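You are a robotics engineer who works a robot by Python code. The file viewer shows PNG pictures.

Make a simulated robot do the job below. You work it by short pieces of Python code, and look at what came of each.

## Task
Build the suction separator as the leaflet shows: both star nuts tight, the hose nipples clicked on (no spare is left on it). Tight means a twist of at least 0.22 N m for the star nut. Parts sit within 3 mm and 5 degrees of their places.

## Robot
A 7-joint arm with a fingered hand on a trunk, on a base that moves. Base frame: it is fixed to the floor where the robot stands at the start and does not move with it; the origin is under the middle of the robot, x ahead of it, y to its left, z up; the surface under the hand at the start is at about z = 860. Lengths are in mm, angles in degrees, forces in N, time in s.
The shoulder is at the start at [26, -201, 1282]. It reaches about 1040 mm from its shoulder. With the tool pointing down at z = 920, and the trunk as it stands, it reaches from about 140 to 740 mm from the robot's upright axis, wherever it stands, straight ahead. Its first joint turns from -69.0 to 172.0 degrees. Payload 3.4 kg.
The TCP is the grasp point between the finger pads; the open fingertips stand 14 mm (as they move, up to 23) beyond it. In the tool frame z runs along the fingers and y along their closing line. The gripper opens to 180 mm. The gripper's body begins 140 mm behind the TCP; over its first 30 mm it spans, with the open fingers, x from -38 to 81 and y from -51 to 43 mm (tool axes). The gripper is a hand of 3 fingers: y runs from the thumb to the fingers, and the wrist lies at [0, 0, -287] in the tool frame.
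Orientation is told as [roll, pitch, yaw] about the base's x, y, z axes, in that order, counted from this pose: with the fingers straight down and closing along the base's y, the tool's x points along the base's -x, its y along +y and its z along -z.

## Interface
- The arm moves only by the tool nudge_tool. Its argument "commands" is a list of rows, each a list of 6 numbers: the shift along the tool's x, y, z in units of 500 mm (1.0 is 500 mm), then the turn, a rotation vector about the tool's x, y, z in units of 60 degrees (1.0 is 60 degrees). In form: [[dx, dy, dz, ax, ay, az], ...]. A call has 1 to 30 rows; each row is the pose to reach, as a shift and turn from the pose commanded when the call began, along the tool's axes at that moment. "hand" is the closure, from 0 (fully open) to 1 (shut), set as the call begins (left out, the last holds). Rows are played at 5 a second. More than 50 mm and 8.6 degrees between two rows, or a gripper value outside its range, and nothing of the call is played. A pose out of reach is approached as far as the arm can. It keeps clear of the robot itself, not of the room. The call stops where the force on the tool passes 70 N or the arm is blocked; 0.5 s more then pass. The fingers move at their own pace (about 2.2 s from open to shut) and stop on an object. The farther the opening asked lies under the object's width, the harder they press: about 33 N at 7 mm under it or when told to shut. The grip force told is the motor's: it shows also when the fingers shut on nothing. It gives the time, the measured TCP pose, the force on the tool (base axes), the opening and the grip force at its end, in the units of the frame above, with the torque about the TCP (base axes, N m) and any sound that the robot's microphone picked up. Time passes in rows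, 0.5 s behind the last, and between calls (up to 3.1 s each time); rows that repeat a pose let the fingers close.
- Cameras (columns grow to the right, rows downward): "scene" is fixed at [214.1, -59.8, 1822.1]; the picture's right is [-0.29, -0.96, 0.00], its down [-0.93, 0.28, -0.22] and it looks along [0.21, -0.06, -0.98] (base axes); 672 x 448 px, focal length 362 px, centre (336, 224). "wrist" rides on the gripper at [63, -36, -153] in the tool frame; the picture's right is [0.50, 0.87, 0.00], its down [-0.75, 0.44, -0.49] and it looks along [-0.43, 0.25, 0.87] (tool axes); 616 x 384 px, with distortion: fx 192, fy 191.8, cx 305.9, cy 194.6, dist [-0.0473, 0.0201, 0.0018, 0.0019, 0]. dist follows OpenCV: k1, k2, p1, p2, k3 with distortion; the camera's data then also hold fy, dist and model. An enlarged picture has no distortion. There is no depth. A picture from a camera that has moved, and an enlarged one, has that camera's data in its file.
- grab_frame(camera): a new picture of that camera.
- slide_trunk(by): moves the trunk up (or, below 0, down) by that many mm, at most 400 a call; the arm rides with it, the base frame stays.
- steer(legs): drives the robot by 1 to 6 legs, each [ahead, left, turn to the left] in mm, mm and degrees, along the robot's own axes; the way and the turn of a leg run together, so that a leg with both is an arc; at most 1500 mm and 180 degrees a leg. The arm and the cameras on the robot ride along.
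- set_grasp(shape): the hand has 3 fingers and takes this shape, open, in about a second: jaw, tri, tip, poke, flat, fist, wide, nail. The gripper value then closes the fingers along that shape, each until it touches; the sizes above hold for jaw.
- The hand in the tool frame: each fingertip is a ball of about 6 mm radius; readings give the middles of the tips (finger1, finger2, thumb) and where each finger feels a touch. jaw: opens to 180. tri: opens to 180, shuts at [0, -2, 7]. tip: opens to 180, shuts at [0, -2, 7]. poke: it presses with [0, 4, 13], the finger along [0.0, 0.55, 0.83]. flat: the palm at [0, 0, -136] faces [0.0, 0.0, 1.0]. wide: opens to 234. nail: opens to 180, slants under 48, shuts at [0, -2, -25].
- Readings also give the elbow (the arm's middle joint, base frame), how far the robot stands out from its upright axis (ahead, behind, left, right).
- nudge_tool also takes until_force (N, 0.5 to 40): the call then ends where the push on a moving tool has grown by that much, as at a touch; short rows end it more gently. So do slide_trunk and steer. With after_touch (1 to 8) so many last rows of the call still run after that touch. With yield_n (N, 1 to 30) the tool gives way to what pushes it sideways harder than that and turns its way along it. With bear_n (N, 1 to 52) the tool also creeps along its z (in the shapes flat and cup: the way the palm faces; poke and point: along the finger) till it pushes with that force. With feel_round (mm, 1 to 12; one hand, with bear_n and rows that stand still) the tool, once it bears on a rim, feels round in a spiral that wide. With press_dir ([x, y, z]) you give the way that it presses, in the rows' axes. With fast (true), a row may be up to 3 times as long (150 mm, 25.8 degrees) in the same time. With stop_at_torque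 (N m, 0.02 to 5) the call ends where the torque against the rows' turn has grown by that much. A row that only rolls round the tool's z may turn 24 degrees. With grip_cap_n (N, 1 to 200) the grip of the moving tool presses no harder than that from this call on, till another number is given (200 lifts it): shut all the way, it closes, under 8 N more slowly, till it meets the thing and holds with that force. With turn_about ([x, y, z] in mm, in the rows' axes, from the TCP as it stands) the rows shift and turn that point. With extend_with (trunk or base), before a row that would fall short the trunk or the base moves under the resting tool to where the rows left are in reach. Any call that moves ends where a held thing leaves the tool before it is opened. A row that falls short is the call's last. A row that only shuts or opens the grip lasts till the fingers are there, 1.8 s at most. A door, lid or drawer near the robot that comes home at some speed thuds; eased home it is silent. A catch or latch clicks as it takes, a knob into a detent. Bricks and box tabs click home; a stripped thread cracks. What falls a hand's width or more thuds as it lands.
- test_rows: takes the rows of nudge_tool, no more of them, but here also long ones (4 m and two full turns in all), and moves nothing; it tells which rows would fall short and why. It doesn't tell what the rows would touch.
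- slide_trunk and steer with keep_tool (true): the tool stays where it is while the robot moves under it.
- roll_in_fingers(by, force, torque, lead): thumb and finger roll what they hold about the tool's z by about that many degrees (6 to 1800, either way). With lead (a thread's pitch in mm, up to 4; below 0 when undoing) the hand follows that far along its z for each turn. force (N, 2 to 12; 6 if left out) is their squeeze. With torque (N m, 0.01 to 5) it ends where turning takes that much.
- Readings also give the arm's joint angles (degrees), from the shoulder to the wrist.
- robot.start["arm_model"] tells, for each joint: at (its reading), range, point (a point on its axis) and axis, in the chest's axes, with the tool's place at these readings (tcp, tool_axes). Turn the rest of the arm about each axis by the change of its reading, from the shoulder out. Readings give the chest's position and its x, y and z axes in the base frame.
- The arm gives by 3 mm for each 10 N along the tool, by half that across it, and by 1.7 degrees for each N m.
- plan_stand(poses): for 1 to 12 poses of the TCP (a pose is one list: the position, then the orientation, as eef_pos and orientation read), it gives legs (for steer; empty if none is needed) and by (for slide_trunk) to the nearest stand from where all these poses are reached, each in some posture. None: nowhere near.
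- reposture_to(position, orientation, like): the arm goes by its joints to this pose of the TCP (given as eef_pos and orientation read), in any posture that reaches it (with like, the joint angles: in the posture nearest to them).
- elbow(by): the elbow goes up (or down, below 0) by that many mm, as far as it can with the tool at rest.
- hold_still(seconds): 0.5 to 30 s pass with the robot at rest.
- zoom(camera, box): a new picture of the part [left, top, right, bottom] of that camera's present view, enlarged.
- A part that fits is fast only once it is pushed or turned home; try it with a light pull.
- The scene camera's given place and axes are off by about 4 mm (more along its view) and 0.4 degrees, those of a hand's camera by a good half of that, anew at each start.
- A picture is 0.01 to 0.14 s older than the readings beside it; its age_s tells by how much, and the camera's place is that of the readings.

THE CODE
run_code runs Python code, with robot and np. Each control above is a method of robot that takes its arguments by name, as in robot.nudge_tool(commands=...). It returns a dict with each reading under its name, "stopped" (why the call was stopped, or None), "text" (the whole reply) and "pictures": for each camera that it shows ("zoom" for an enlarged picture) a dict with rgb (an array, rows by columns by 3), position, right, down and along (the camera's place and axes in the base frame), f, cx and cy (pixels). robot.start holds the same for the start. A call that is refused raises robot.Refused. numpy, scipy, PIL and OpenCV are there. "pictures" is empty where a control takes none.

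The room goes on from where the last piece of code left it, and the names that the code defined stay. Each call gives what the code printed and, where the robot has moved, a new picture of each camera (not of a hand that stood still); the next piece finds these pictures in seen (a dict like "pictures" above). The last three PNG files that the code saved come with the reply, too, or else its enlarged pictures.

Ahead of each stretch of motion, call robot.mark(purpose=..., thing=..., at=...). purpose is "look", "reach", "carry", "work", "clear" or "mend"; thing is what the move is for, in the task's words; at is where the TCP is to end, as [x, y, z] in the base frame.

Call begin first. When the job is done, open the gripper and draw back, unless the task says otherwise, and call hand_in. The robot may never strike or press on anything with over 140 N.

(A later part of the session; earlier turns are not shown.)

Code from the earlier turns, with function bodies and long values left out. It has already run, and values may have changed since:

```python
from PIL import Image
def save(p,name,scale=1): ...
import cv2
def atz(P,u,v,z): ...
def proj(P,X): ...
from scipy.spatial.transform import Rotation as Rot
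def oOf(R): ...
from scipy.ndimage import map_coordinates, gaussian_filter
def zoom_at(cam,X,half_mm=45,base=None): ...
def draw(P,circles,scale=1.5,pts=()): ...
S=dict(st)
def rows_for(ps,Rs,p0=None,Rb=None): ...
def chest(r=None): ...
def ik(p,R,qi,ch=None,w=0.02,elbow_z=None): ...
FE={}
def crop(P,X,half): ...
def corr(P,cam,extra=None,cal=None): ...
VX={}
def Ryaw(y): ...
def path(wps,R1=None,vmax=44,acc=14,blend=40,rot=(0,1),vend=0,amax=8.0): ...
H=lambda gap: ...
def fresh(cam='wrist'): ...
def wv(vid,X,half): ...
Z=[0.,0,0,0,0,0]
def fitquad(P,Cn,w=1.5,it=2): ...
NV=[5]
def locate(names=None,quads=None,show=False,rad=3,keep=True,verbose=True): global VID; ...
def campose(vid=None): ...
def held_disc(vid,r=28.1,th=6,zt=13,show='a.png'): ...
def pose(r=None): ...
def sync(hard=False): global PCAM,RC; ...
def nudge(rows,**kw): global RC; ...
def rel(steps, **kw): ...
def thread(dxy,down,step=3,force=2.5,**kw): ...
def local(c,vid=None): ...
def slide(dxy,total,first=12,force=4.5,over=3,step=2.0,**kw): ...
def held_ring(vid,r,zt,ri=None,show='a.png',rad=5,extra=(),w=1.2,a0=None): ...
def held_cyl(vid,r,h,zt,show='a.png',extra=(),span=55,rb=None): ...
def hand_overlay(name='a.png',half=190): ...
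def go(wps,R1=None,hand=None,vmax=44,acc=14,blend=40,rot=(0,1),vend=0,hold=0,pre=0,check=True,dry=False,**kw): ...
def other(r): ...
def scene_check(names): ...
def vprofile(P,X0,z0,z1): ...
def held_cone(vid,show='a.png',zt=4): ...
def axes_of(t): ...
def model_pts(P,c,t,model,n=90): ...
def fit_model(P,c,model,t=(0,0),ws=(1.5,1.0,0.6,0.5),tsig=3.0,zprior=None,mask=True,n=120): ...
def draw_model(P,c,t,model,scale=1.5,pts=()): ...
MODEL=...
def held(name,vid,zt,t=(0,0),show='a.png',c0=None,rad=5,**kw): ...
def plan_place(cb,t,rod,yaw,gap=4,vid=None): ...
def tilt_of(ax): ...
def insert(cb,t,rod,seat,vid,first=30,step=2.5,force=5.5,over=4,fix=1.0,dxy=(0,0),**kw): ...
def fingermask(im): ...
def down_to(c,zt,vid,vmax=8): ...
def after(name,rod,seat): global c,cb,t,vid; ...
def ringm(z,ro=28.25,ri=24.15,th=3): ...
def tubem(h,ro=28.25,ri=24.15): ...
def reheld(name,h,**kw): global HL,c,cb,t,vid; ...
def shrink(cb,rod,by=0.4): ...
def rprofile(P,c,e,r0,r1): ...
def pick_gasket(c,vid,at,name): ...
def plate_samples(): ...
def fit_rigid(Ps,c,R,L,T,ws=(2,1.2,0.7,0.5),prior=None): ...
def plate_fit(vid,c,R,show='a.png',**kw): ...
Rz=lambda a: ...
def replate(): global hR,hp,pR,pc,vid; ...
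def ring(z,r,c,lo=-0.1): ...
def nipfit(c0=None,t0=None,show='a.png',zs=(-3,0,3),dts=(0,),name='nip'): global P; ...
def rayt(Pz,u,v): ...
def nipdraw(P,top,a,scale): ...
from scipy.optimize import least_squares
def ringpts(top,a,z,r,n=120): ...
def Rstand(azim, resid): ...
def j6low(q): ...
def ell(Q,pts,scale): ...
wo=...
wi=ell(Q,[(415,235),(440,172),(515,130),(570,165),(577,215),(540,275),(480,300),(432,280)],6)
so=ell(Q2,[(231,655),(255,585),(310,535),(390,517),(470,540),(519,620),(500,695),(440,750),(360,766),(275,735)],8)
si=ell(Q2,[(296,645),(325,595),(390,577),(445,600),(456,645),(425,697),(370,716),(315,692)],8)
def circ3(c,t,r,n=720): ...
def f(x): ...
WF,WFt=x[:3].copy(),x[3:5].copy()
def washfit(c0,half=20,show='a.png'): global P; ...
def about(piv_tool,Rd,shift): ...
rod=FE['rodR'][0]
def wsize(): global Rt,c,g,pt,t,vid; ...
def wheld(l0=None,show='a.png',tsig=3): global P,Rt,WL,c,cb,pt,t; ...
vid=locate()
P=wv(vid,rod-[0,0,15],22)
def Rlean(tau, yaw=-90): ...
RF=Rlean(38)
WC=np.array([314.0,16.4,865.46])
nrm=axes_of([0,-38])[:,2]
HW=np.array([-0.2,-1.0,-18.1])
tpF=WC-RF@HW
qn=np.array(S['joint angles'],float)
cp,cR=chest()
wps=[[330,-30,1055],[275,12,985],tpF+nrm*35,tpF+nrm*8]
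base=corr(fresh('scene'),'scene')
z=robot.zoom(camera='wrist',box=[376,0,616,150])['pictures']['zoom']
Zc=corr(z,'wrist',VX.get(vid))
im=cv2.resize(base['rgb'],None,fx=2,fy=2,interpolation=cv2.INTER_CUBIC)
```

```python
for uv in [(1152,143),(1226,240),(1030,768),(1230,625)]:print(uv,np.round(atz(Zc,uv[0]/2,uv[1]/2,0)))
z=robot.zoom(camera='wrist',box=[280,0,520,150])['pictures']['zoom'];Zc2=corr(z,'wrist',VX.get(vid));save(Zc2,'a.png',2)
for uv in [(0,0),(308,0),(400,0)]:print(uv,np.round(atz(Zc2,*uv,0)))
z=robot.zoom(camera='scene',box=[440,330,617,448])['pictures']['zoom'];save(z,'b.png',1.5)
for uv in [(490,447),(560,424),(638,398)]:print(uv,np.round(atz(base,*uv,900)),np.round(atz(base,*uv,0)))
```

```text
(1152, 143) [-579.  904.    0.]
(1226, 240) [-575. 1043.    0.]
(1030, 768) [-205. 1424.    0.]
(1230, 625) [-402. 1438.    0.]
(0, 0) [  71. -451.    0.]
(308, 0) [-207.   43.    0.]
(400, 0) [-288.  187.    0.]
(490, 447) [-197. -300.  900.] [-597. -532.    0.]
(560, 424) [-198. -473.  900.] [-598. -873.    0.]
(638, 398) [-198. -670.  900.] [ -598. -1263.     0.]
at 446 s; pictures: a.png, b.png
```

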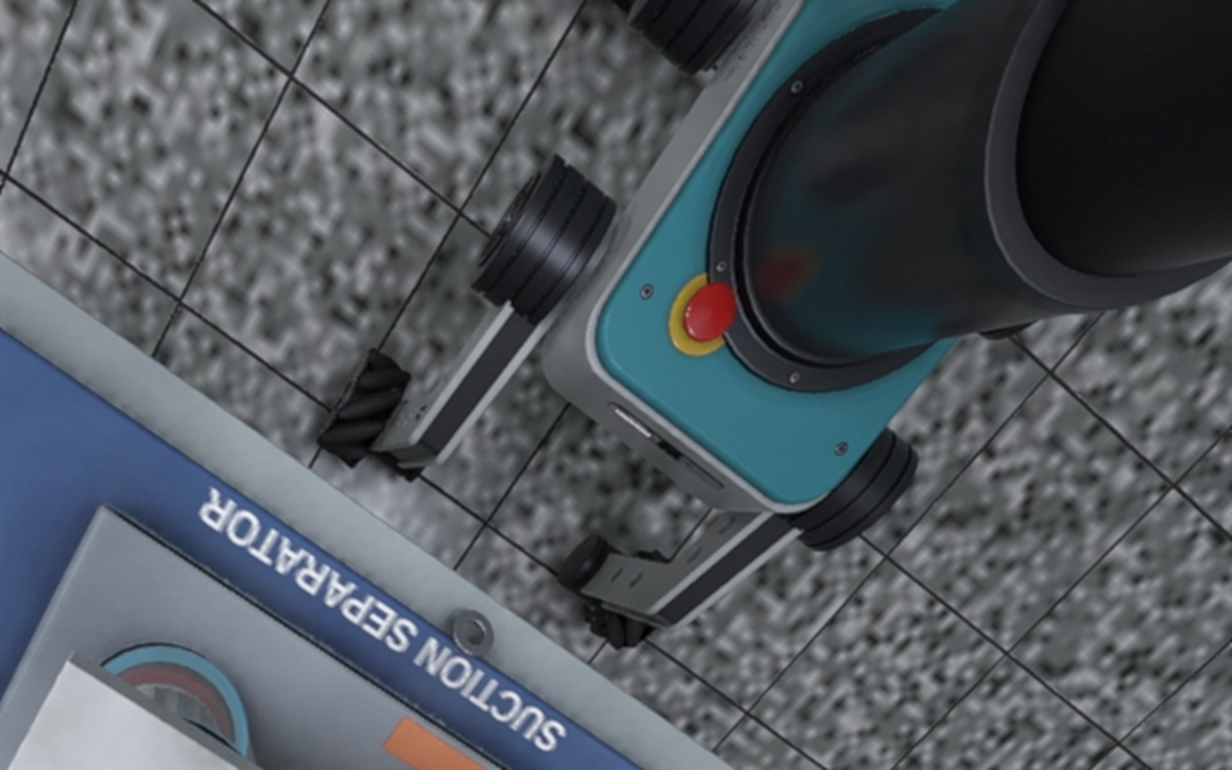

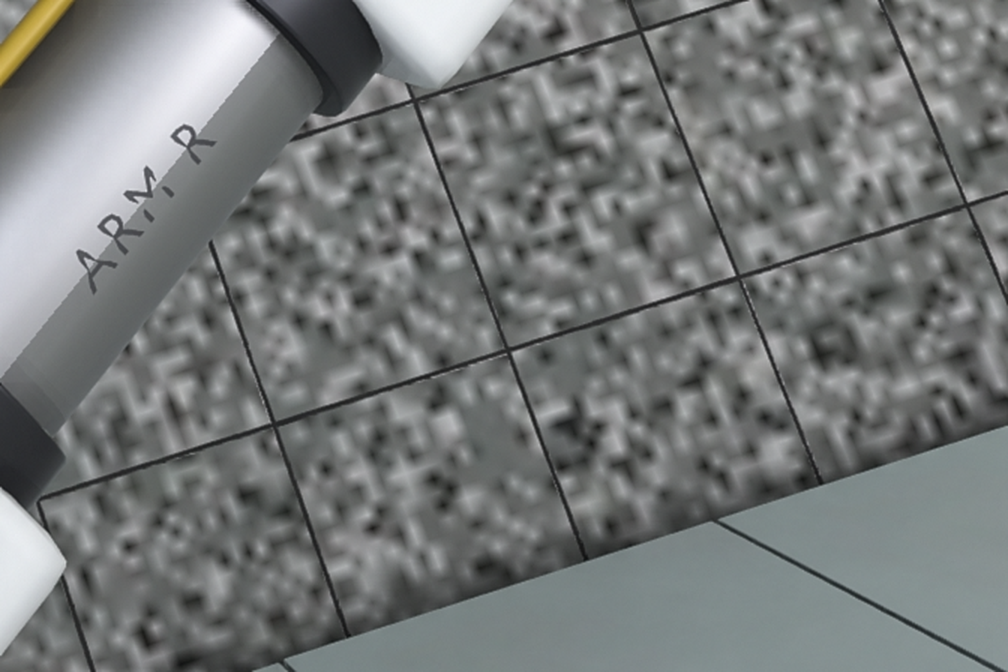

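```python
def path_from(p0,Rb,*a,**k):
    global pose
    keep=pose;pose=lambda r=None:(p0,Rb)
    try:return path(*a,**k)
    finally:pose=keep
pn,Rn=pose()
for back,up in [(130,0),(150,0),(130,60),(150,60)]:
    ch=(cp+[-back,0,up],cR);q=qn.copy();p0=pn+[-back,0,up]
    ps,Rs=path_from(p0,Rn,[[275,5,960],tpF+nrm*35,tpF+nrm*8],RF,vmax=26,acc=8,rot=(0.0,0.85));qs=[];es=[]
    for p_,R_ in zip(ps+[tpF],Rs+[RF]):q,e,js=ik(p_,R_,q,ch);qs.append(q);es.append(e)
    qs=np.array(qs);print(back,up,len(ps),'err',round(max(es),1),'end',q.round(0),'min',qs.min(0).round(0),'max',qs.max(0).round(0),'elbow',js[3].round(0))
```

```text
130 0 18 err 7.2 end [ -6.  13. -19. 131.  -3. -88.  23.] min [  -6.   13.  -74.  131.   -3. -115.  -20.] max [ 79.  73. -15. 144.  92. -84.  23.] elbow [-153.  -63.  923.]
150 0 18 err 0.4 end [  4.  37. -36. 130.   6. -83.  49.] min [   4.   37.  -74.  130.    6. -100.  -20.] max [ 79.  72. -30. 144.  92. -81.  49.] elbow [-113. -199.  983.]
130 60 18 err 0.2 end [ -9.  18. -23. 124.  -4. -77.  29.] min [ -10.   18.  -75.  124.   -4. -112.  -20.] max [ 79.  74. -16. 144.  92. -77.  29.] elbow [-172.  -93.  992.]
150 60 18 err 0.0 end [ 34.  56. -82. 123.   6. -67.  83.] min [  34.   56.  -82.  123.    6. -100.  -20.] max [ 79.  73. -70. 143.  92. -67.  84.] elbow [ -23. -288. 1163.]
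at 446 s; pictures: none, as the robot has not moved
```

```python
robot.mark(purpose='reach',thing='washer',at=[float(x) for x in tpF])
other(robot.steer(legs=[[-150,0,0]]))
def go2(wps,Rf,**kw):
    # Rf(f): orientation at the fraction f of the rows
    pk={k:kw.pop(k) for k in ('vmax','acc','blend','vend') if k in kw};dry=kw.pop('dry',False);pre=kw.pop('pre',0)
    ps,_=path(wps,None,**pk);n=len(ps);Rs=[Rf((i+1)/n) for i in range(n)]
    rows=[Z]*pre+rows_for(ps,Rs);tx=robot.test_rows(commands=rows)['text']
    st=max(np.degrees(np.linalg.norm(Rot.from_matrix(a.T@b).as_rotvec())) for a,b in zip([pose()[1]]+Rs[:-1],Rs))
    if dry:print(n,round(st,1),tx);return ps,Rs
    if not tx.startswith('every row'):raise RuntimeError(tx)
    return nudge(rows,**kw)
def ss(f,a,b):
    x=np.clip((f-a)/(b-a),0,1);return 0.5*x+0.5*(3*x*x-2*x**3)
p0,Rb=pose();E0=Rb@Ryaw(0).T
def Rf(f):
    e=Rot.from_rotvec(Rot.from_matrix(E0).as_rotvec()*(1-ss(f,0,0.4))).as_matrix()
    return e@Rot.from_euler('y',-35*ss(f,0.45,1),degrees=True).as_matrix()@Ryaw(-90*ss(f,0,0.75))
wps=[[262,-10,1020],[283,14,935],tpF+nrm*34,tpF+nrm*12]
ps,Rs=go2(wps,Rf,vmax=14,acc=6,blend=[30,30,12],dry=True)
q=np.array(S['joint angles'],float)
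for p_,R_ in zip(ps,Rs):
    q,e,js=ik(p_,R_,q)
    pip=[p_+R_@np.array([np.cos(a)*98,np.sin(a)*98,-75]) for a in np.radians([30,150,270])]
    print(p_.round(0),q.round(0),round(e,1),'knuckle max x',max(pip,key=lambda v:v[0]).round(0))
```

```text
447.8 | [241.6, -58.2, 1051.9] | [-2.8, 0.0, 0.1] | [0.1, 0.9, 1.2] | [-0.01, -0.03, 0.02] | 22.3 | 0.1 | [[14.8, 8.2, -24.9], [-15.5, 8.6, -24.4], [0.2, -18.7, -25.1]] | [79.8, 66.9, -70.3, 135.8, 92.7, -102.6, -21.7] | [19.3, -325.6, 1276.4]
   base [-182.4, 215.9, 0.0] chest [-176.7, 210.3, 1300.5] [-407.0, 136.0]
19 7.9 every row is in reach
fingertips at the last pose, as now bent (base frame): [[310.0, 31.0, 886.0], [311.0, 1.0, 886.0], [289.0, 16.0, 871.0]]
[ 242.  -56. 1050.] [  79.   68.  -70.  135.   92. -102.  -19.] 0.0 knuckle max x [ 330.   -9. 1123.]
[ 245.  -49. 1045.] [  79.   67.  -71.  135.   92. -101.  -14.] 0.0 knuckle max x [ 336.  -10. 1119.]
[ 250.  -38. 1038.] [  78.   65.  -71.  134.   91. -100.   -7.] 0.0 knuckle max x [ 344.  -10. 1112.]
[ 255.  -27. 1031.] [  78.   64.  -72.  134.   90. -100.    0.] 0.0 knuckle max x [ 351.  -11. 1105.]
[ 259.  -18. 1022.] [ 77.  62. -73. 133.  88. -99.   8.] 0.0 knuckle max x [ 357.  -14. 1097.]
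[ 263.  -10. 1011.] [ 76.  61. -73. 132.  87. -98.  16.] 0.0 knuckle max x [ 361.  -20. 1086.]
[267.  -4. 999.] [ 74.  60. -74. 132.  85. -97.  24.] 0.0 knuckle max x [ 362.  -28. 1074.]
[270.  -0. 986.] [ 73.  59. -75. 131.  83. -96.  32.] 0.0 knuckle max x [ 361.  -37. 1061.]
[274.   3. 973.] [ 72.  59. -75. 131.  80. -94.  40.] 0.0 knuckle max x [ 358.  -45. 1049.]
[277.   7. 960.] [ 69.  59. -76. 132.  76. -93.  48.] 0.0 knuckle max x [ 351.  -52. 1039.]
[280.  10. 947.] [ 67.  60. -77. 134.  70. -90.  56.] 0.0 knuckle max x [ 342.  -58. 1029.]
[284.  13. 934.] [ 64.  60. -78. 135.  63. -88.  64.] 0.0 knuckle max x [ 333.  -62. 1019.]
[289.  14. 921.] [ 61.  61. -79. 136.  55. -86.  70.] 0.0 knuckle max x [ 324.  -66. 1007.]
[293.  15. 908.] [ 57.  61. -81. 137.  46. -83.  76.] 0.0 knuckle max x [317. -69. 995.]
[298.  16. 895.] [ 54.  62. -83. 137.  38. -81.  78.] 0.0 knuckle max x [314. -69. 983.]
[303.  16. 882.] [ 51.  62. -84. 137.  29. -78.  80.] 0.0 knuckle max x [314. -68. 971.]
[311.  17. 870.] [ 48.  61. -86. 135.  22. -75.  82.] 0.0 knuckle max x [315. -68. 960.]
[316.  17. 863.] [ 46.  61. -86. 134.  16. -74.  84.] 0.0 knuckle max x [316. -68. 953.]
[318.  17. 861.] [ 45.  61. -87. 133.  12. -73.  85.] 0.0 knuckle max x [315. 101. 950.]
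at 448 s; pictures: scene, wrist
```

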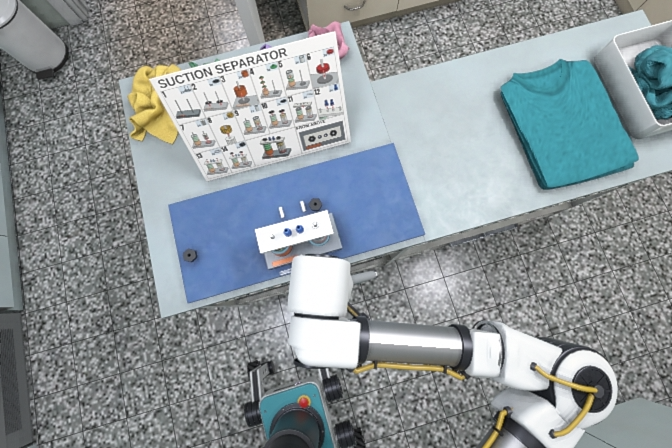

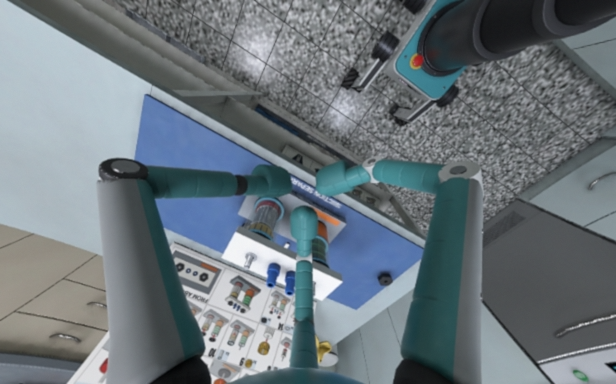

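```python
r=go2(wps,Rf,vmax=14,acc=6,blend=[30,30,12],hand=H(10.5))
vid=locate();pt,Rt=campose(vid);print(pt,oOf(Rt))
WAX=Rt.T@nrm
Wtop=WC+0.8*nrm
P=wv(vid,Wtop,22);Image.fromarray(draw_model(P,Wtop,np.array([0,-38.]),MODEL['wash']['m'],scale=2)).save('a.png')
base=corr(fresh('scene'),'scene');P2=corr(zoom_at('scene',Wtop,20,base=base),'scene');save(P2,'b.png',1.5)
```

```text
452.0 | [318.5, 15.8, 859.5] | [34.8, -0.2, -90.1] | [-0.6, 1.4, 0.3] | [-0.01, -0.01, -0.02] | 10.2 | 0.1 | [[10.1, 6.6, -25.2], [-9.8, 6.7, -25.5], [-0.9, -11.6, -23.9]] | [45.4, 60.2, -87.8, 133.4, 12.2, -74.2, 85.3] | [-2.8, -302.4, 1147.6]
   > joints allow a turn about the tool's z of: [170.0, -280.0]
w103 [0. 0. 0. 0. 0. 0.] {}
[316.76742039  17.37046109 859.01524034] [ 34.60960482  -0.12378677 -90.14895656]
at 452 s; pictures: scene, wrist, a.png, b.png
```

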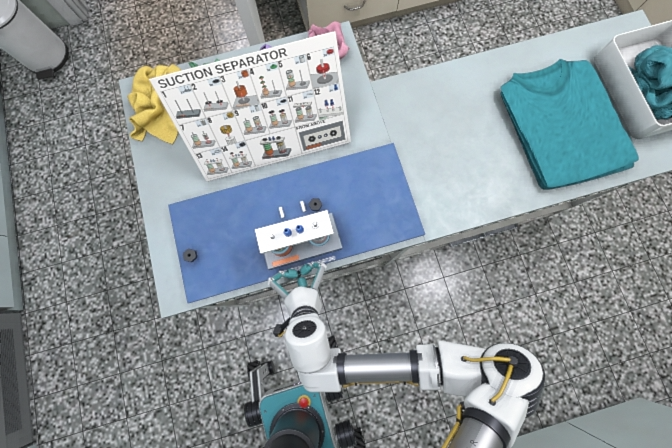

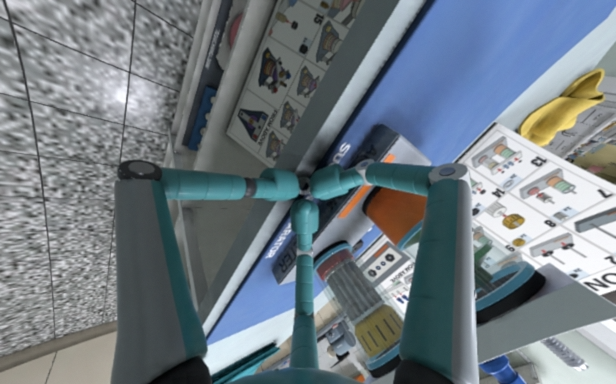

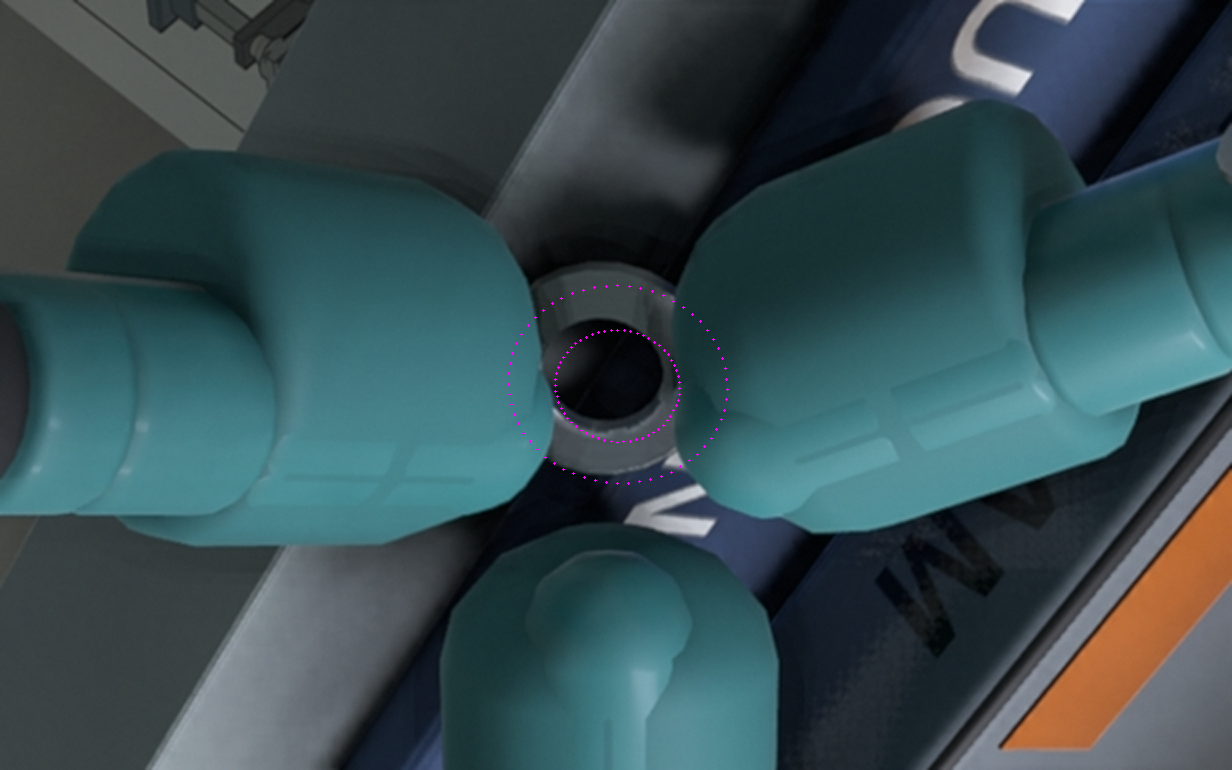

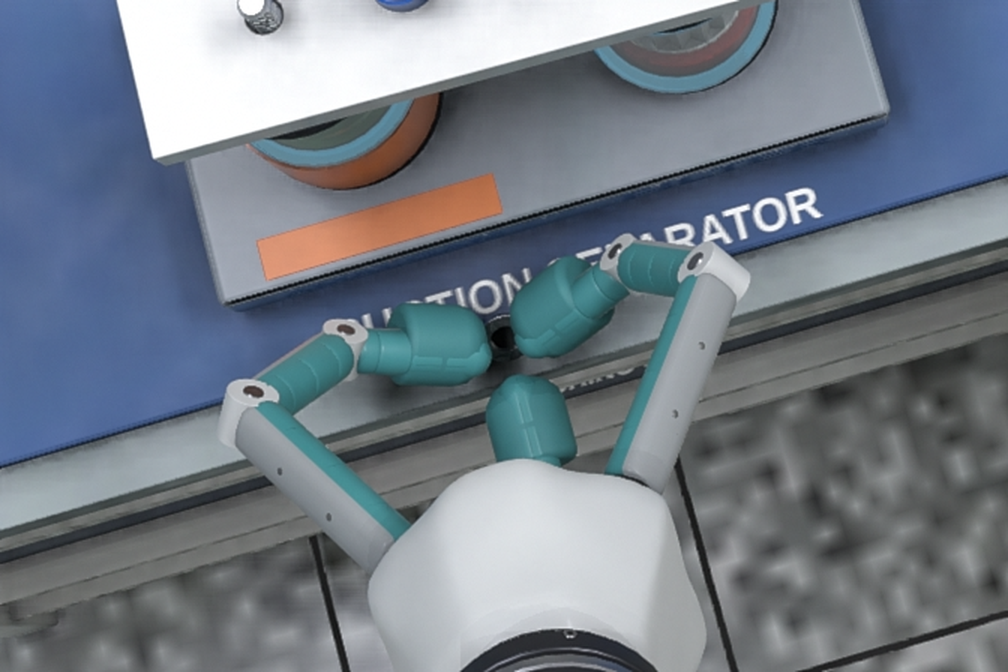

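```python
def enh(Q,scale,gam=0.6):
    a=cv2.resize(Q['rgb'].astype(np.float32),None,fx=scale,fy=scale,interpolation=cv2.INTER_CUBIC).clip(0,255)/255
    return np.uint8(a**gam*255)
Q=crop(P,Wtop,12);Image.fromarray(enh(Q,5)).save('a.png')
Q2=crop(P2,Wtop+[-4,0,5],24);Image.fromarray(enh(Q2,8)).save('b.png')
Cn=np.array([FE[f'lab{i}'][0] for i in range(4)]);print(Cn.round(1))
PL=wv(vid,Cn.mean(0),45);Image.fromarray(draw(PL,[],2,pts=list(Cn))).save('c.png')
```

```text
[[357.3  75.3 892. ]
 [356.8   5.2 892. ]
 [344.7   5.3 892. ]
 [345.2  75.4 892. ]]
at 452 s; pictures: a.png, b.png, c.png
```

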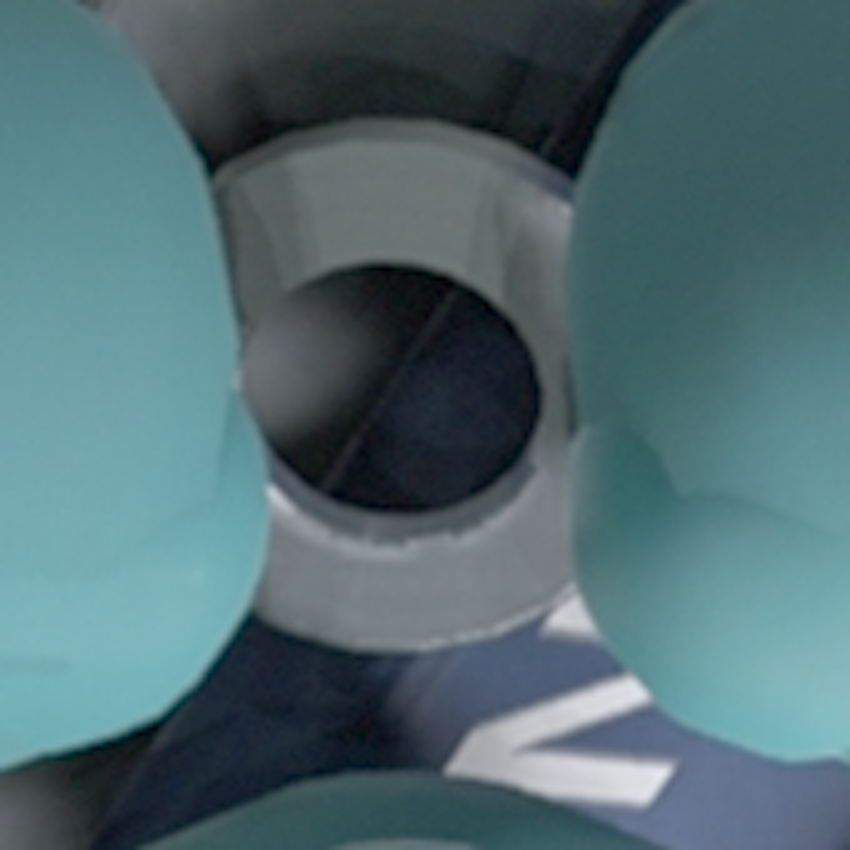

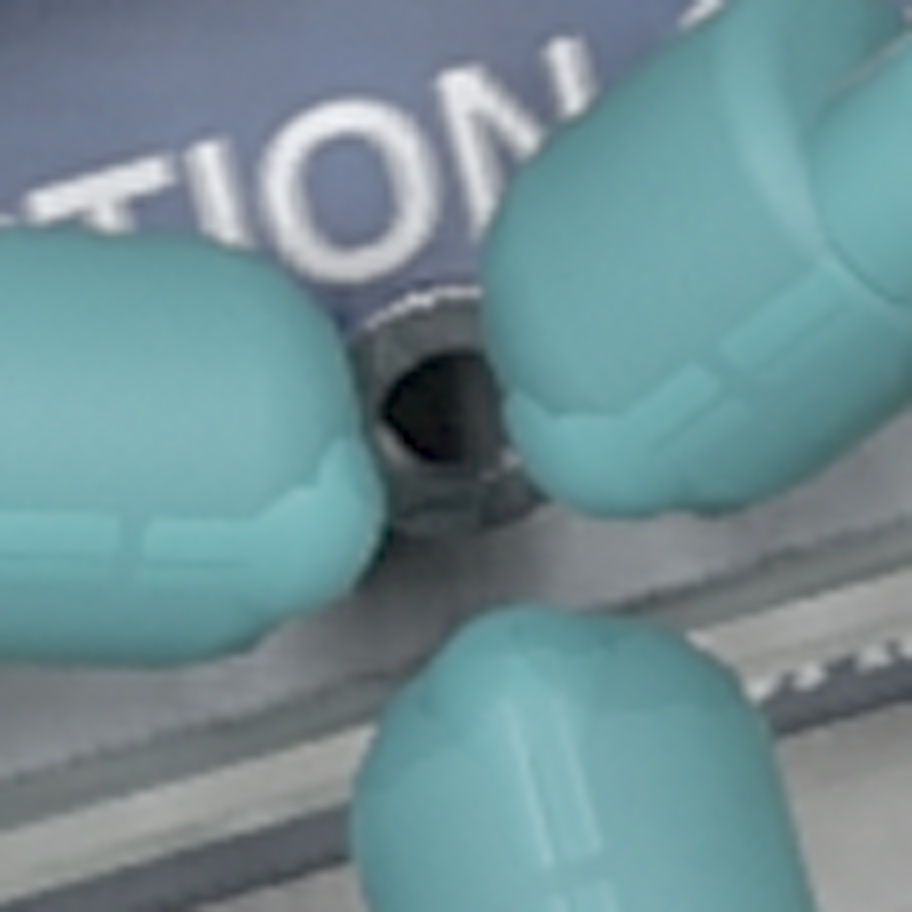

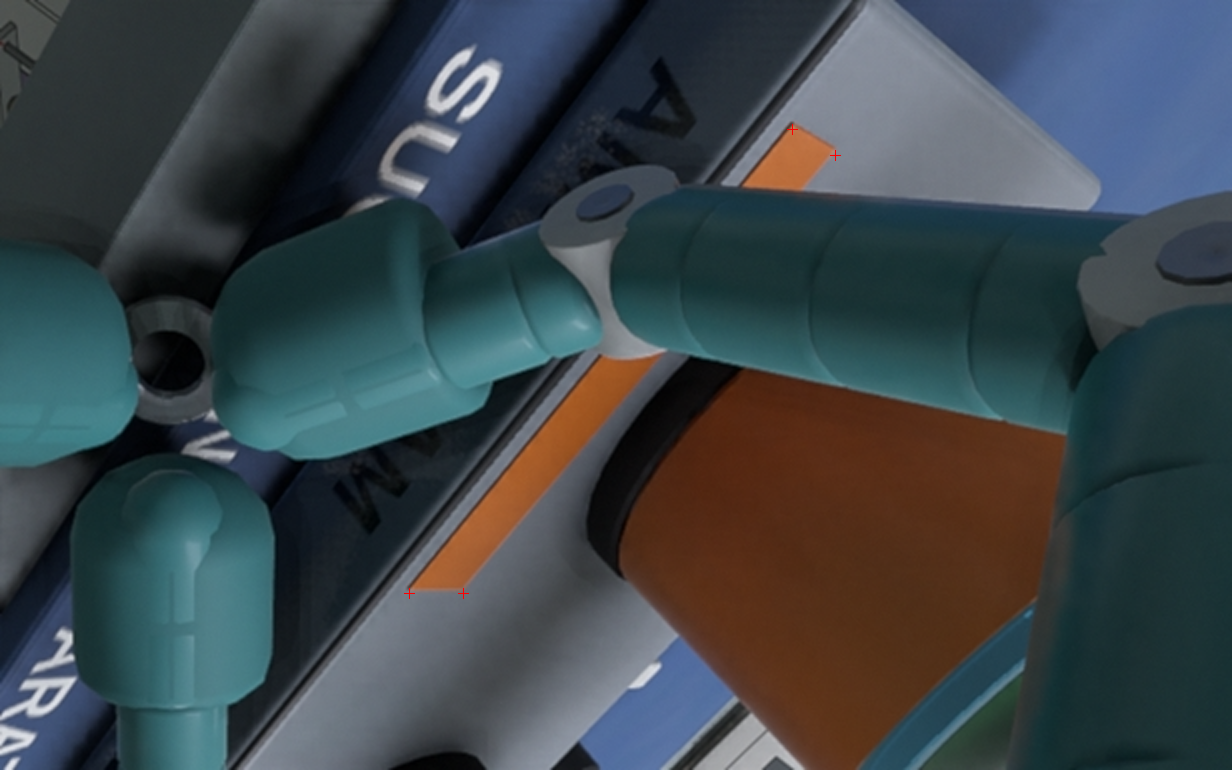

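```python
labuv=np.array([(836,150),(464,590),(409,590),(793,122)])/2-.25
try:
    Cw,qq=fitquad(PL,np.array([atz(PL,u,v,892.) for u,v in labuv]),w=1.0,it=2);print(qq,(proj(PL,Cw)*2+.5).round(1))
except Exception as e:print(e)
s5=lambda pts:[((u+.5)/5-.5,(v+.5)/5-.5) for u,v in pts]
top_out=s5([(300,637),(345,648),(400,652),(460,645),(510,628),(300,152),(380,139),(450,148),(520,176)])
top_in=s5([(290,293),(330,272),(385,263),(440,272),(490,297),(525,340),(540,400),(330,535),(390,545),(450,537),(500,508)])
bot_out=s5([(270,148),(330,126),(390,119),(450,126),(510,147)])
bot_in=s5([(330,498),(390,513),(450,504),(500,474)])
def ringres(Pq,c,t,r,pp,k):
    uv=proj(Pq,circ3(c,t,r,240));d=np.diff(uv,axis=0);d/=np.linalg.norm(d,axis=1,keepdims=True);out=[]
    for p in pp:
        j=np.argmin(np.linalg.norm(uv[:-1]-p,axis=1));e=np.array(p)-uv[j];out.append((d[j,0]*e[1]-d[j,1]*e[0])/k)
    return out
def f(x):
    Qc=corr(Q,'wrist',x[:6]);Lc=corr(PL,'wrist',x[:6]);c=x[6:9];t=x[9:11];n=axes_of(t)[:,2];o=[]
    o+=ringres(Qc,c,t,7.85,top_out,0.6)+ringres(Qc,c,t,4.45,top_in,0.6)+ringres(Qc,c-1.6*n,t,7.85,bot_out,0.8)+ringres(Qc,c-1.6*n,t,4.45,bot_in,0.8)
    o+=list(((proj(Lc,Cn)-labuv)/0.6).ravel())
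    o+=ringres(Q2s,c,t,7.85,so,0.5)+ringres(Q2s,c,t,4.45,si,0.5)+ringres(Qs,c,t,7.85,wo,0.9)+ringres(Qs,c,t,4.45,wi,0.9) if Qs is not None else list((c-WF)/[0.3,0.3,0.6])+list((t-[1,-38])/2.5)
    low=c[2]-1.6*n[2]-7.85*np.hypot(n[0],n[1]);o.append((low-860)/0.25)
    return np.r_[o,x[:6]/np.array([1.2,1.2,1.2,.15,.15,.15])]
Qs=None;WF=np.array([313.3,16.41,865.7])
s=least_squares(f,np.r_[np.zeros(6),Wtop,0,-38],max_nfev=40);x=s.x;print(x.round(2),round(s.cost,1));print(np.sqrt(np.diag(np.linalg.inv(s.jac.T@s.jac))).round(2))
VX[vid]=x[:6];pt,Rt=campose(vid);Wtop=x[6:9].copy();Wt=x[9:11].copy();nrm=axes_of(Wt)[:,2]
print('tool',pt.round(2),oOf(Rt).round(2),'washer top in tool',(Rt.T@(Wtop-pt)).round(2),'normal in tool',(Rt.T@nrm).round(3))
balls=[pt+Rt@np.array(b) for b in S['fingertips']]
im=enh(Q2,8)
for b in balls:
    u,v=proj(Q2,b);rr=6*Q2['f']/((b-Q2['position'])@Q2['along'])*8;cv2.circle(im,(int((u+.5)*8),int((v+.5)*8)),int(rr),(255,0,255),1)
for r_ in (7.85,4.45):
    for u,v in proj(Q2,circ3(Wtop,Wt,r_,50)):cv2.circle(im,(int((u+.5)*8),int((v+.5)*8)),2,(255,255,0),-1)
Image.fromarray(im).save('a.png')
Pc=corr(P,'wrist',VX[vid]);im=draw_model(Pc,Wtop,Wt,MODEL['wash']['m'],scale=2)
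for b in balls:
    u,v=proj(Pc,b);rr=6*Pc['f']/((b-Pc['position'])@Pc['along'])*2;cv2.circle(im,(int((u+.5)*2),int((v+.5)*2)),int(rr),(255,255,0),1)
Image.fromarray(im).save('b.png')
```

```text
0.5833333333333334 [[837.5 148.6]
 [460.  589.8]
 [403.8 589.4]
 [790.9 120.7]]
[ 3.8000e-01  5.1000e-01  1.0100e+00  3.0000e-02 -2.0000e-02  4.0000e-02
  3.1258e+02  1.6420e+01  8.6572e+02 -2.0700e+00 -3.7760e+01] 29.4
[0.42 0.41 0.3  0.13 0.13 0.1  0.21 0.15 0.17 0.79 0.95]
tool [317.72  16.77 858.88] [ 3.459e+01 -8.000e-02 -9.017e+01] washer top in tool [-0.38 -0.35 -8.55] normal in tool [ 0.031 -0.055 -0.998]
at 452 s; pictures: a.png, b.png
```

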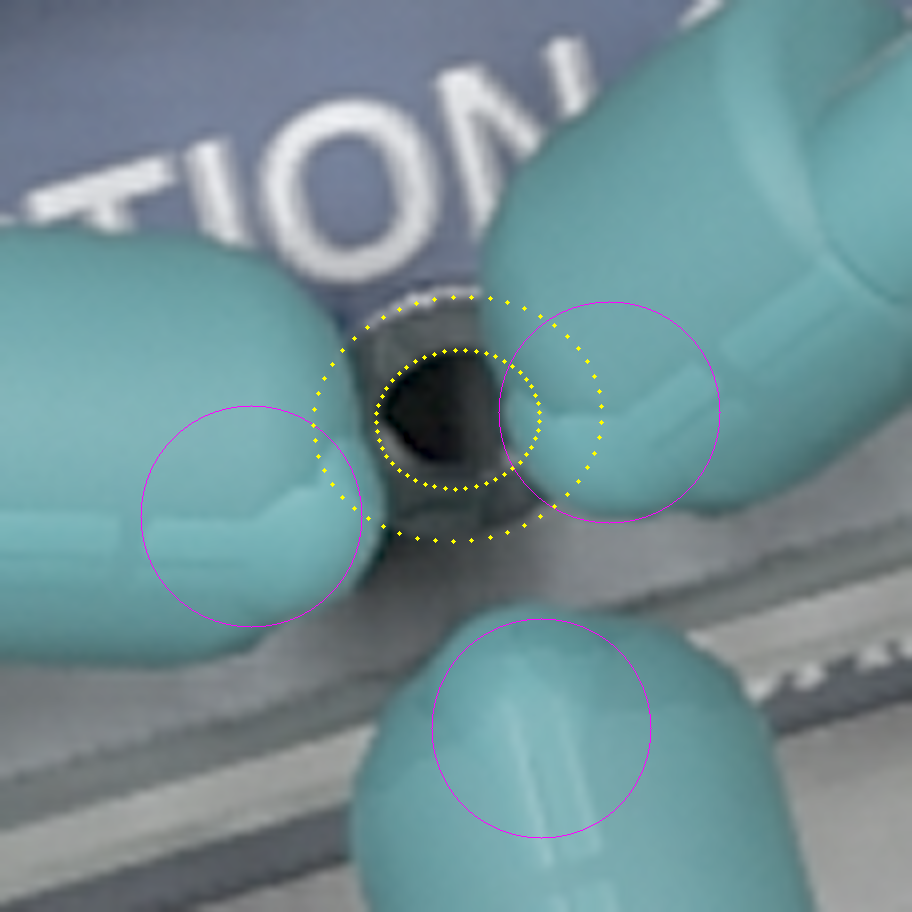

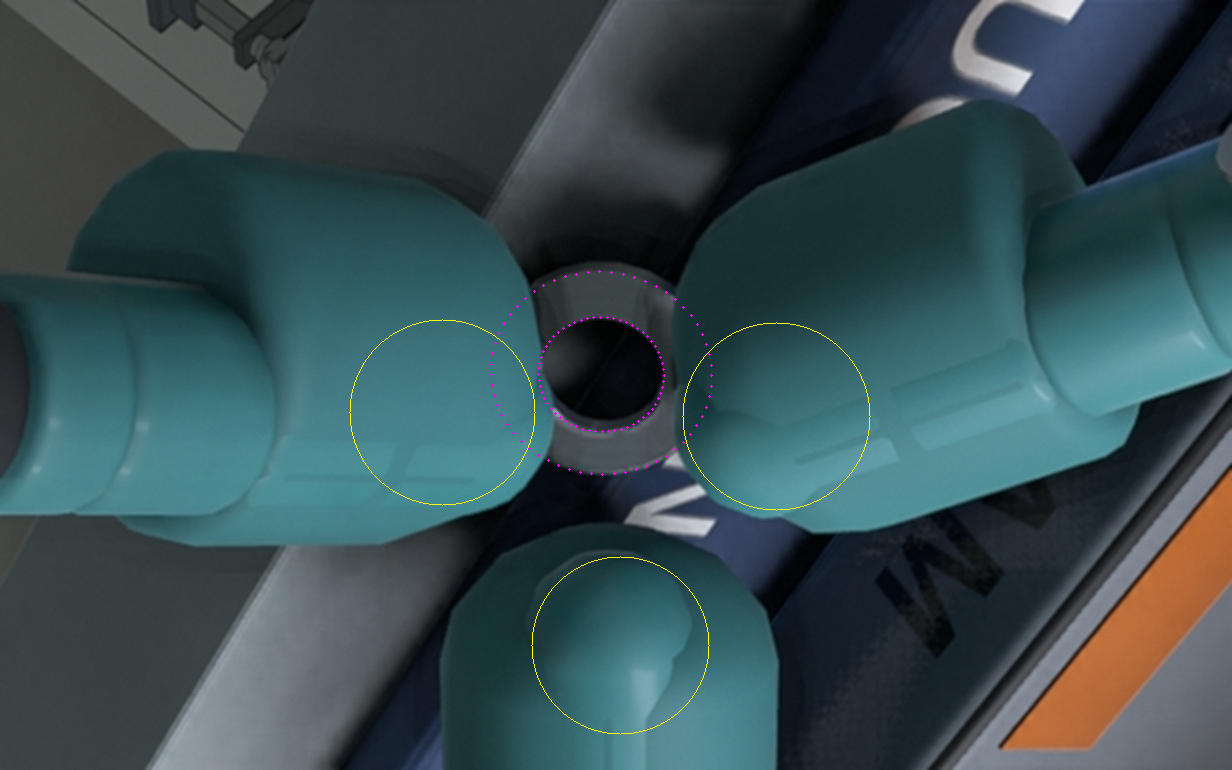

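```python
ref=proj(Pc,pt+Rt@np.array([-0.2,-1.02,-18.9]))*2+.5;print(ref)
k=2*Pc['f']/((pt+Rt@[0,0,-24.7]-Pc['position'])@Pc['along'])
print('px/mm',k,'thumb',((602-618)-(554-ref[0]))/k/0.866,'f1',((675-ref[0])-(683-618))/k/0.866,'f2',((551-ref[1])-(480-385))/k/0.87)
low=Wtop-0.8*nrm+axes_of(Wt)@[-7.85,0,0];print('low rim',low)
for uv in [(613,0),(490,213),(280,550),(150,768)]:print('table edge',np.round(atz(Pc,uv[0]/2,uv[1]/2,860),1))
```

```text
[592.10658174 438.67667872]
px/mm 15.425256076996412 thumb 1.654898338279982 f1 1.339500990513006 f2 1.290861133142989
low rim [306.86413033  16.29930809 860.28452818]
table edge [300.5  41.2 860. ]
table edge [300.7  24.2 860. ]
table edge [299.9  -6.7 860. ]
table edge [299.9 -29.5 860. ]
at 452 s; pictures: none, as the robot has not moved
```

```python
PLc=corr(PL,'wrist',VX[vid])
TR=[]
def addtr(X,half=7):
    Pz=wv(vid,X,20);TR.append((np.array(X,float),Pz,half))
for (u,v),z in [((465,80),868),((812,140),892),((437,580),892)]:addtr(atz(PLc,u/2,v/2,z))
addtr(np.array([326,-48,868.]));addtr(np.array([326,-70,868.]))
def rectify(Pz,X,half,n=84):
    gq=np.linspace(-half,half,n);G=np.stack(list(np.meshgrid(gq,gq))+[np.zeros((n,n))],-1)+X
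    uv=proj(Pz,G);im=Pz['rgb'].astype(np.float32).mean(2)
    return map_coordinates(im,[uv[...,1],uv[...,0]],order=1,mode='nearest').astype(np.float32)
def track():
    global vid
    NV[0]+=1;v=f'w{NV[0]}';base=corr(fresh(),'wrist');obs=[]
    for X,Pz,half in TR:
        Pn=corr(zoom_at('wrist',X,20,base=base),'wrist');A=rectify(Pz,X,half);px=2*half/83
        B=rectify(Pn,X,half+30*px,144);m=cv2.matchTemplate(B,A,cv2.TM_CCOEFF_NORMED);j,i=np.unravel_index(m.argmax(),m.shape)
        if m.max()<0.8 or min(i,j)<1 or max(i,j)>59:print('lost',X.round(),round(m.max(),2));continue
        di=0.5*(m[j,i-1]-m[j,i+1])/(m[j,i-1]-2*m[j,i]+m[j,i+1]);dj=0.5*(m[j-1,i]-m[j+1,i])/(m[j-1,i]-2*m[j,i]+m[j+1,i])
        obs.append((X,Pn,proj(Pn,X+np.array([i+di-30,j+dj-30,0])*px)))
    f=lambda x:np.r_[np.concatenate([(proj(corr(Pn,'wrist',x),X)-uv)/0.4 for X,Pn,uv in obs]),x/np.array([1.2,1.2,1.2,.15,.15,.15])]
    s=least_squares(f,np.zeros(6));VX[v]=s.x;vid=v;print(v,s.x.round(2),len(obs),'res',np.abs(s.fun[:-6]).max().round(1))
Image.fromarray(np.uint8(np.hstack([cv2.resize(rectify(Pz,X,h),None,fx=2.5,fy=2.5) for X,Pz,h in TR]))).save('b.png')
def wstate(show='a.png'):
    global pt,Rt,P
    track();pt,Rt=campose(vid);l=Rt.T@(Wtop-pt);print('washer top in tool',l.round(2),'tool',pt.round(2),oOf(Rt).round(2))
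    P=wv(vid,Wtop,22);Pe=dict(P);Pe['rgb']=enh(P,1,0.7);Image.fromarray(draw_model(Pe,Wtop,Wt,MODEL['wash']['m'],scale=2)).save(show);return l
l=Rt.T@(Wtop-pt);d=Rt@(l-np.array([-0.2,-1.3,-16.3]));print(d)
r=rel([d*0.3,d*0.7,d])
l=wstate()
```

```text
[ 5.18330968 -0.20483509 -5.83558954]
452.9 | [323.6, 15.8, 854.9] | [34.8, -0.1, -90.1] | [0.5, 0.2, 0.6] | [0.0, 0.07, 0.01] | 10.2 | 0.1 | [[10.1, 6.6, -25.2], [-9.8, 6.7, -25.5], [-0.9, -11.6, -23.9]] | [45.3, 59.8, -87.7, 132.2, 12.2, -73.4, 85.1] | [-3.3, -304.0, 1144.4]
   > joints allow a turn about the tool's z of: [170.0, -280.0]
w104 [ 0.55 -1.31  2.57 -0.71 -0.36  0.26] 5 res 9.7
washer top in tool [  0.65  -2.   -16.49] tool [323.68  15.55 853.37] [ 35.05  -0.33 -90.75]
at 453 s; pictures: scene, wrist, b.png, a.png
```

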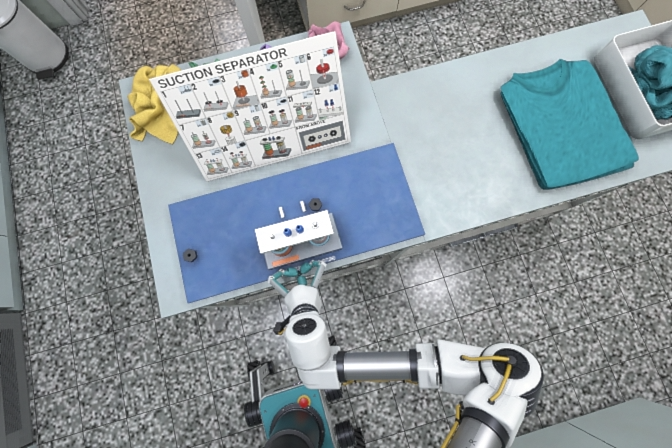

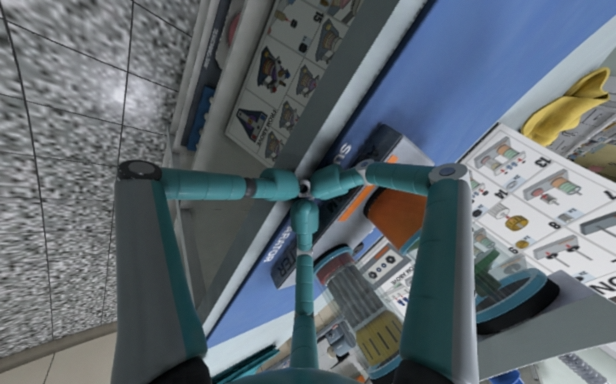

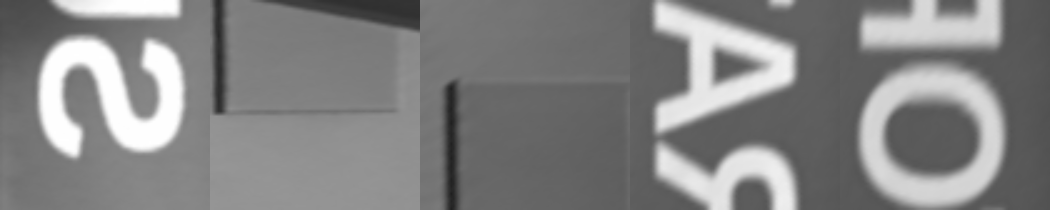

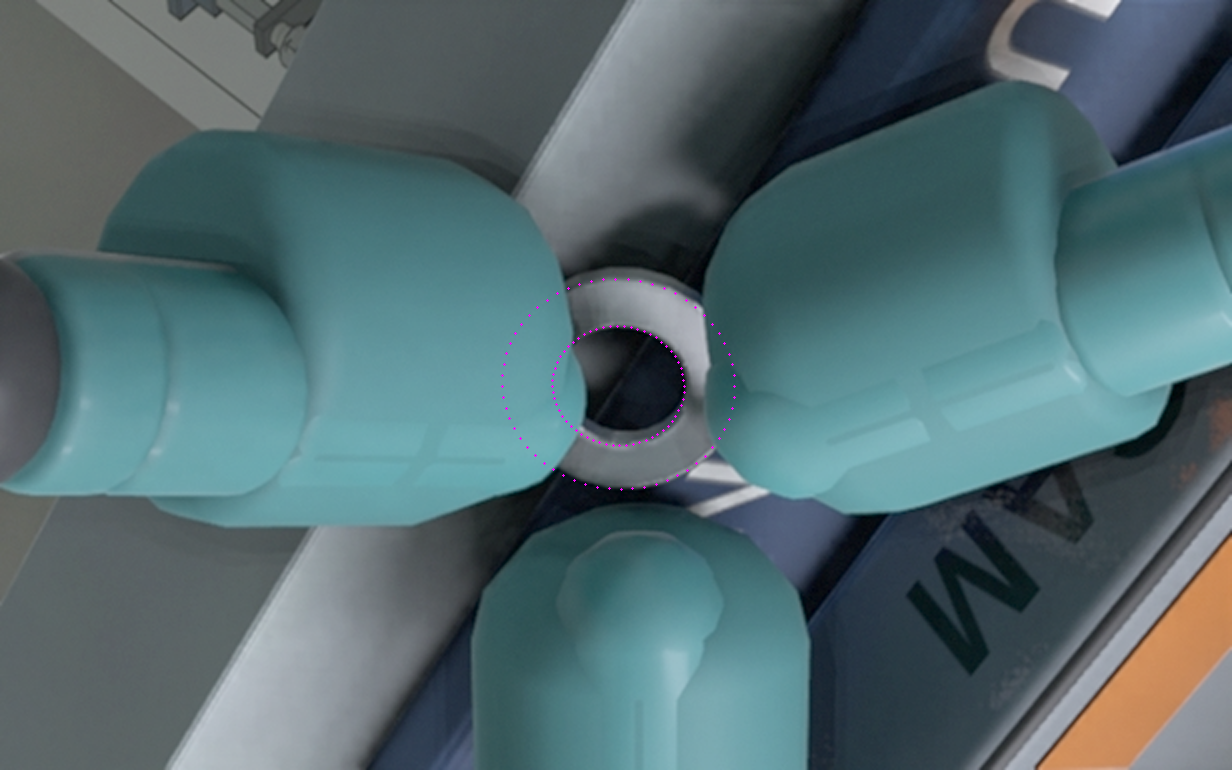

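```python
TR[1]=(np.array([351,75.3,892.]),TR[1][1],7.5);TR[2]=(np.array([351,5.2,892.]),TR[2][1],7.5)
def rectify(Pz,X,half,n=84):
    gq=np.linspace(-half,half,n);G=np.stack(list(np.meshgrid(gq,gq))+[np.zeros((n,n))],-1)+X
    uv=proj(Pz,G);a=Pz['rgb'].astype(np.float32);im=np.clip(a[...,0]-a[...,2],0,None) if X[2]>880 else a.mean(2)
    return map_coordinates(im,[uv[...,1],uv[...,0]],order=1,mode='nearest').astype(np.float32)
l=wstate()
c,t,info,sd=fit_model(dict(P,rgb=enh(P,1,0.7)),Wtop,MODEL['wash']['m']+[(-1.6,7.85,'near'),(-1.6,4.45,'far')],t=Wt,ws=(0.4,0.3),tsig=1.5);print('by size',(Rt.T@(c-pt)).round(2),t.round(1),info,sd.round(2))
```

```text
w105 [ 0.16 -0.48  1.79 -0.42 -0.27  0.14] 5 res 5.6
washer top in tool [  0.43  -1.7  -15.77] tool [323.    15.86 853.76] [ 34.92  -0.19 -90.47]
by size [  1.48  -2.14 -17.86] [  0.6 -37. ] {'0/4.45': (75, -0.07), '0/7.85': (48, 0.04), '-1.6/7.85': (21, 0.07), '-1.6/4.45': (34, -0.06)} [0.87 0.5  0.74 0.99 0.92]
at 453 s; pictures: a.png
```

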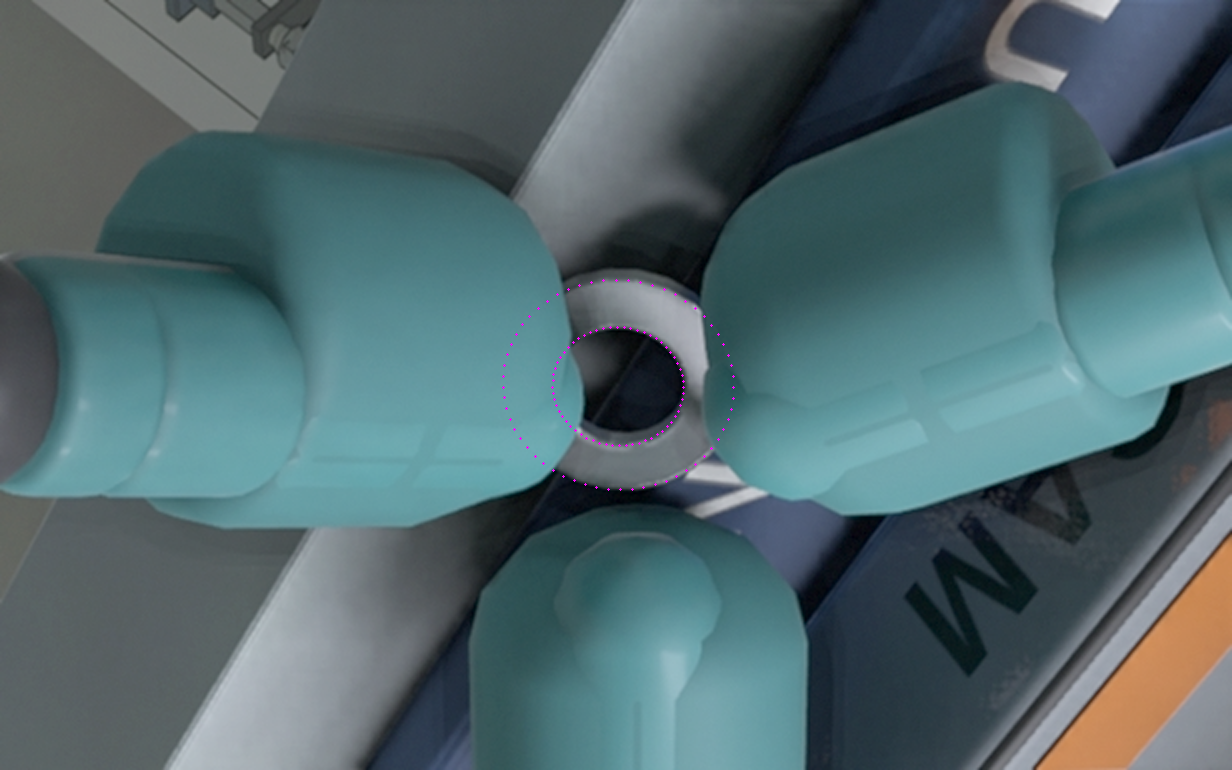

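```python
TRall=list(TR)
TR=[TRall[0],(np.array([351,77.5,892.]),TRall[1][1],5.0),TRall[2],TRall[3],TRall[4]]
l=wstate()
TR=[TRall[0],TRall[2],TRall[3],TRall[4]]
l=wstate()
```

```text
w106 [-0.37  0.56  0.78 -0.06 -0.12  0.  ] 5 res 0.9
washer top in tool [  0.12  -1.34 -14.84] tool [322.15  16.27 854.3 ] [ 3.479e+01 -2.000e-02 -9.012e+01]
w107 [-0.35  0.51  0.77 -0.07 -0.13 -0.02] 4 res 0.9
washer top in tool [  0.11  -1.33 -14.84] tool [322.13  16.28 854.29] [ 3.478e+01 -5.000e-02 -9.012e+01]
at 453 s; pictures: a.png
```

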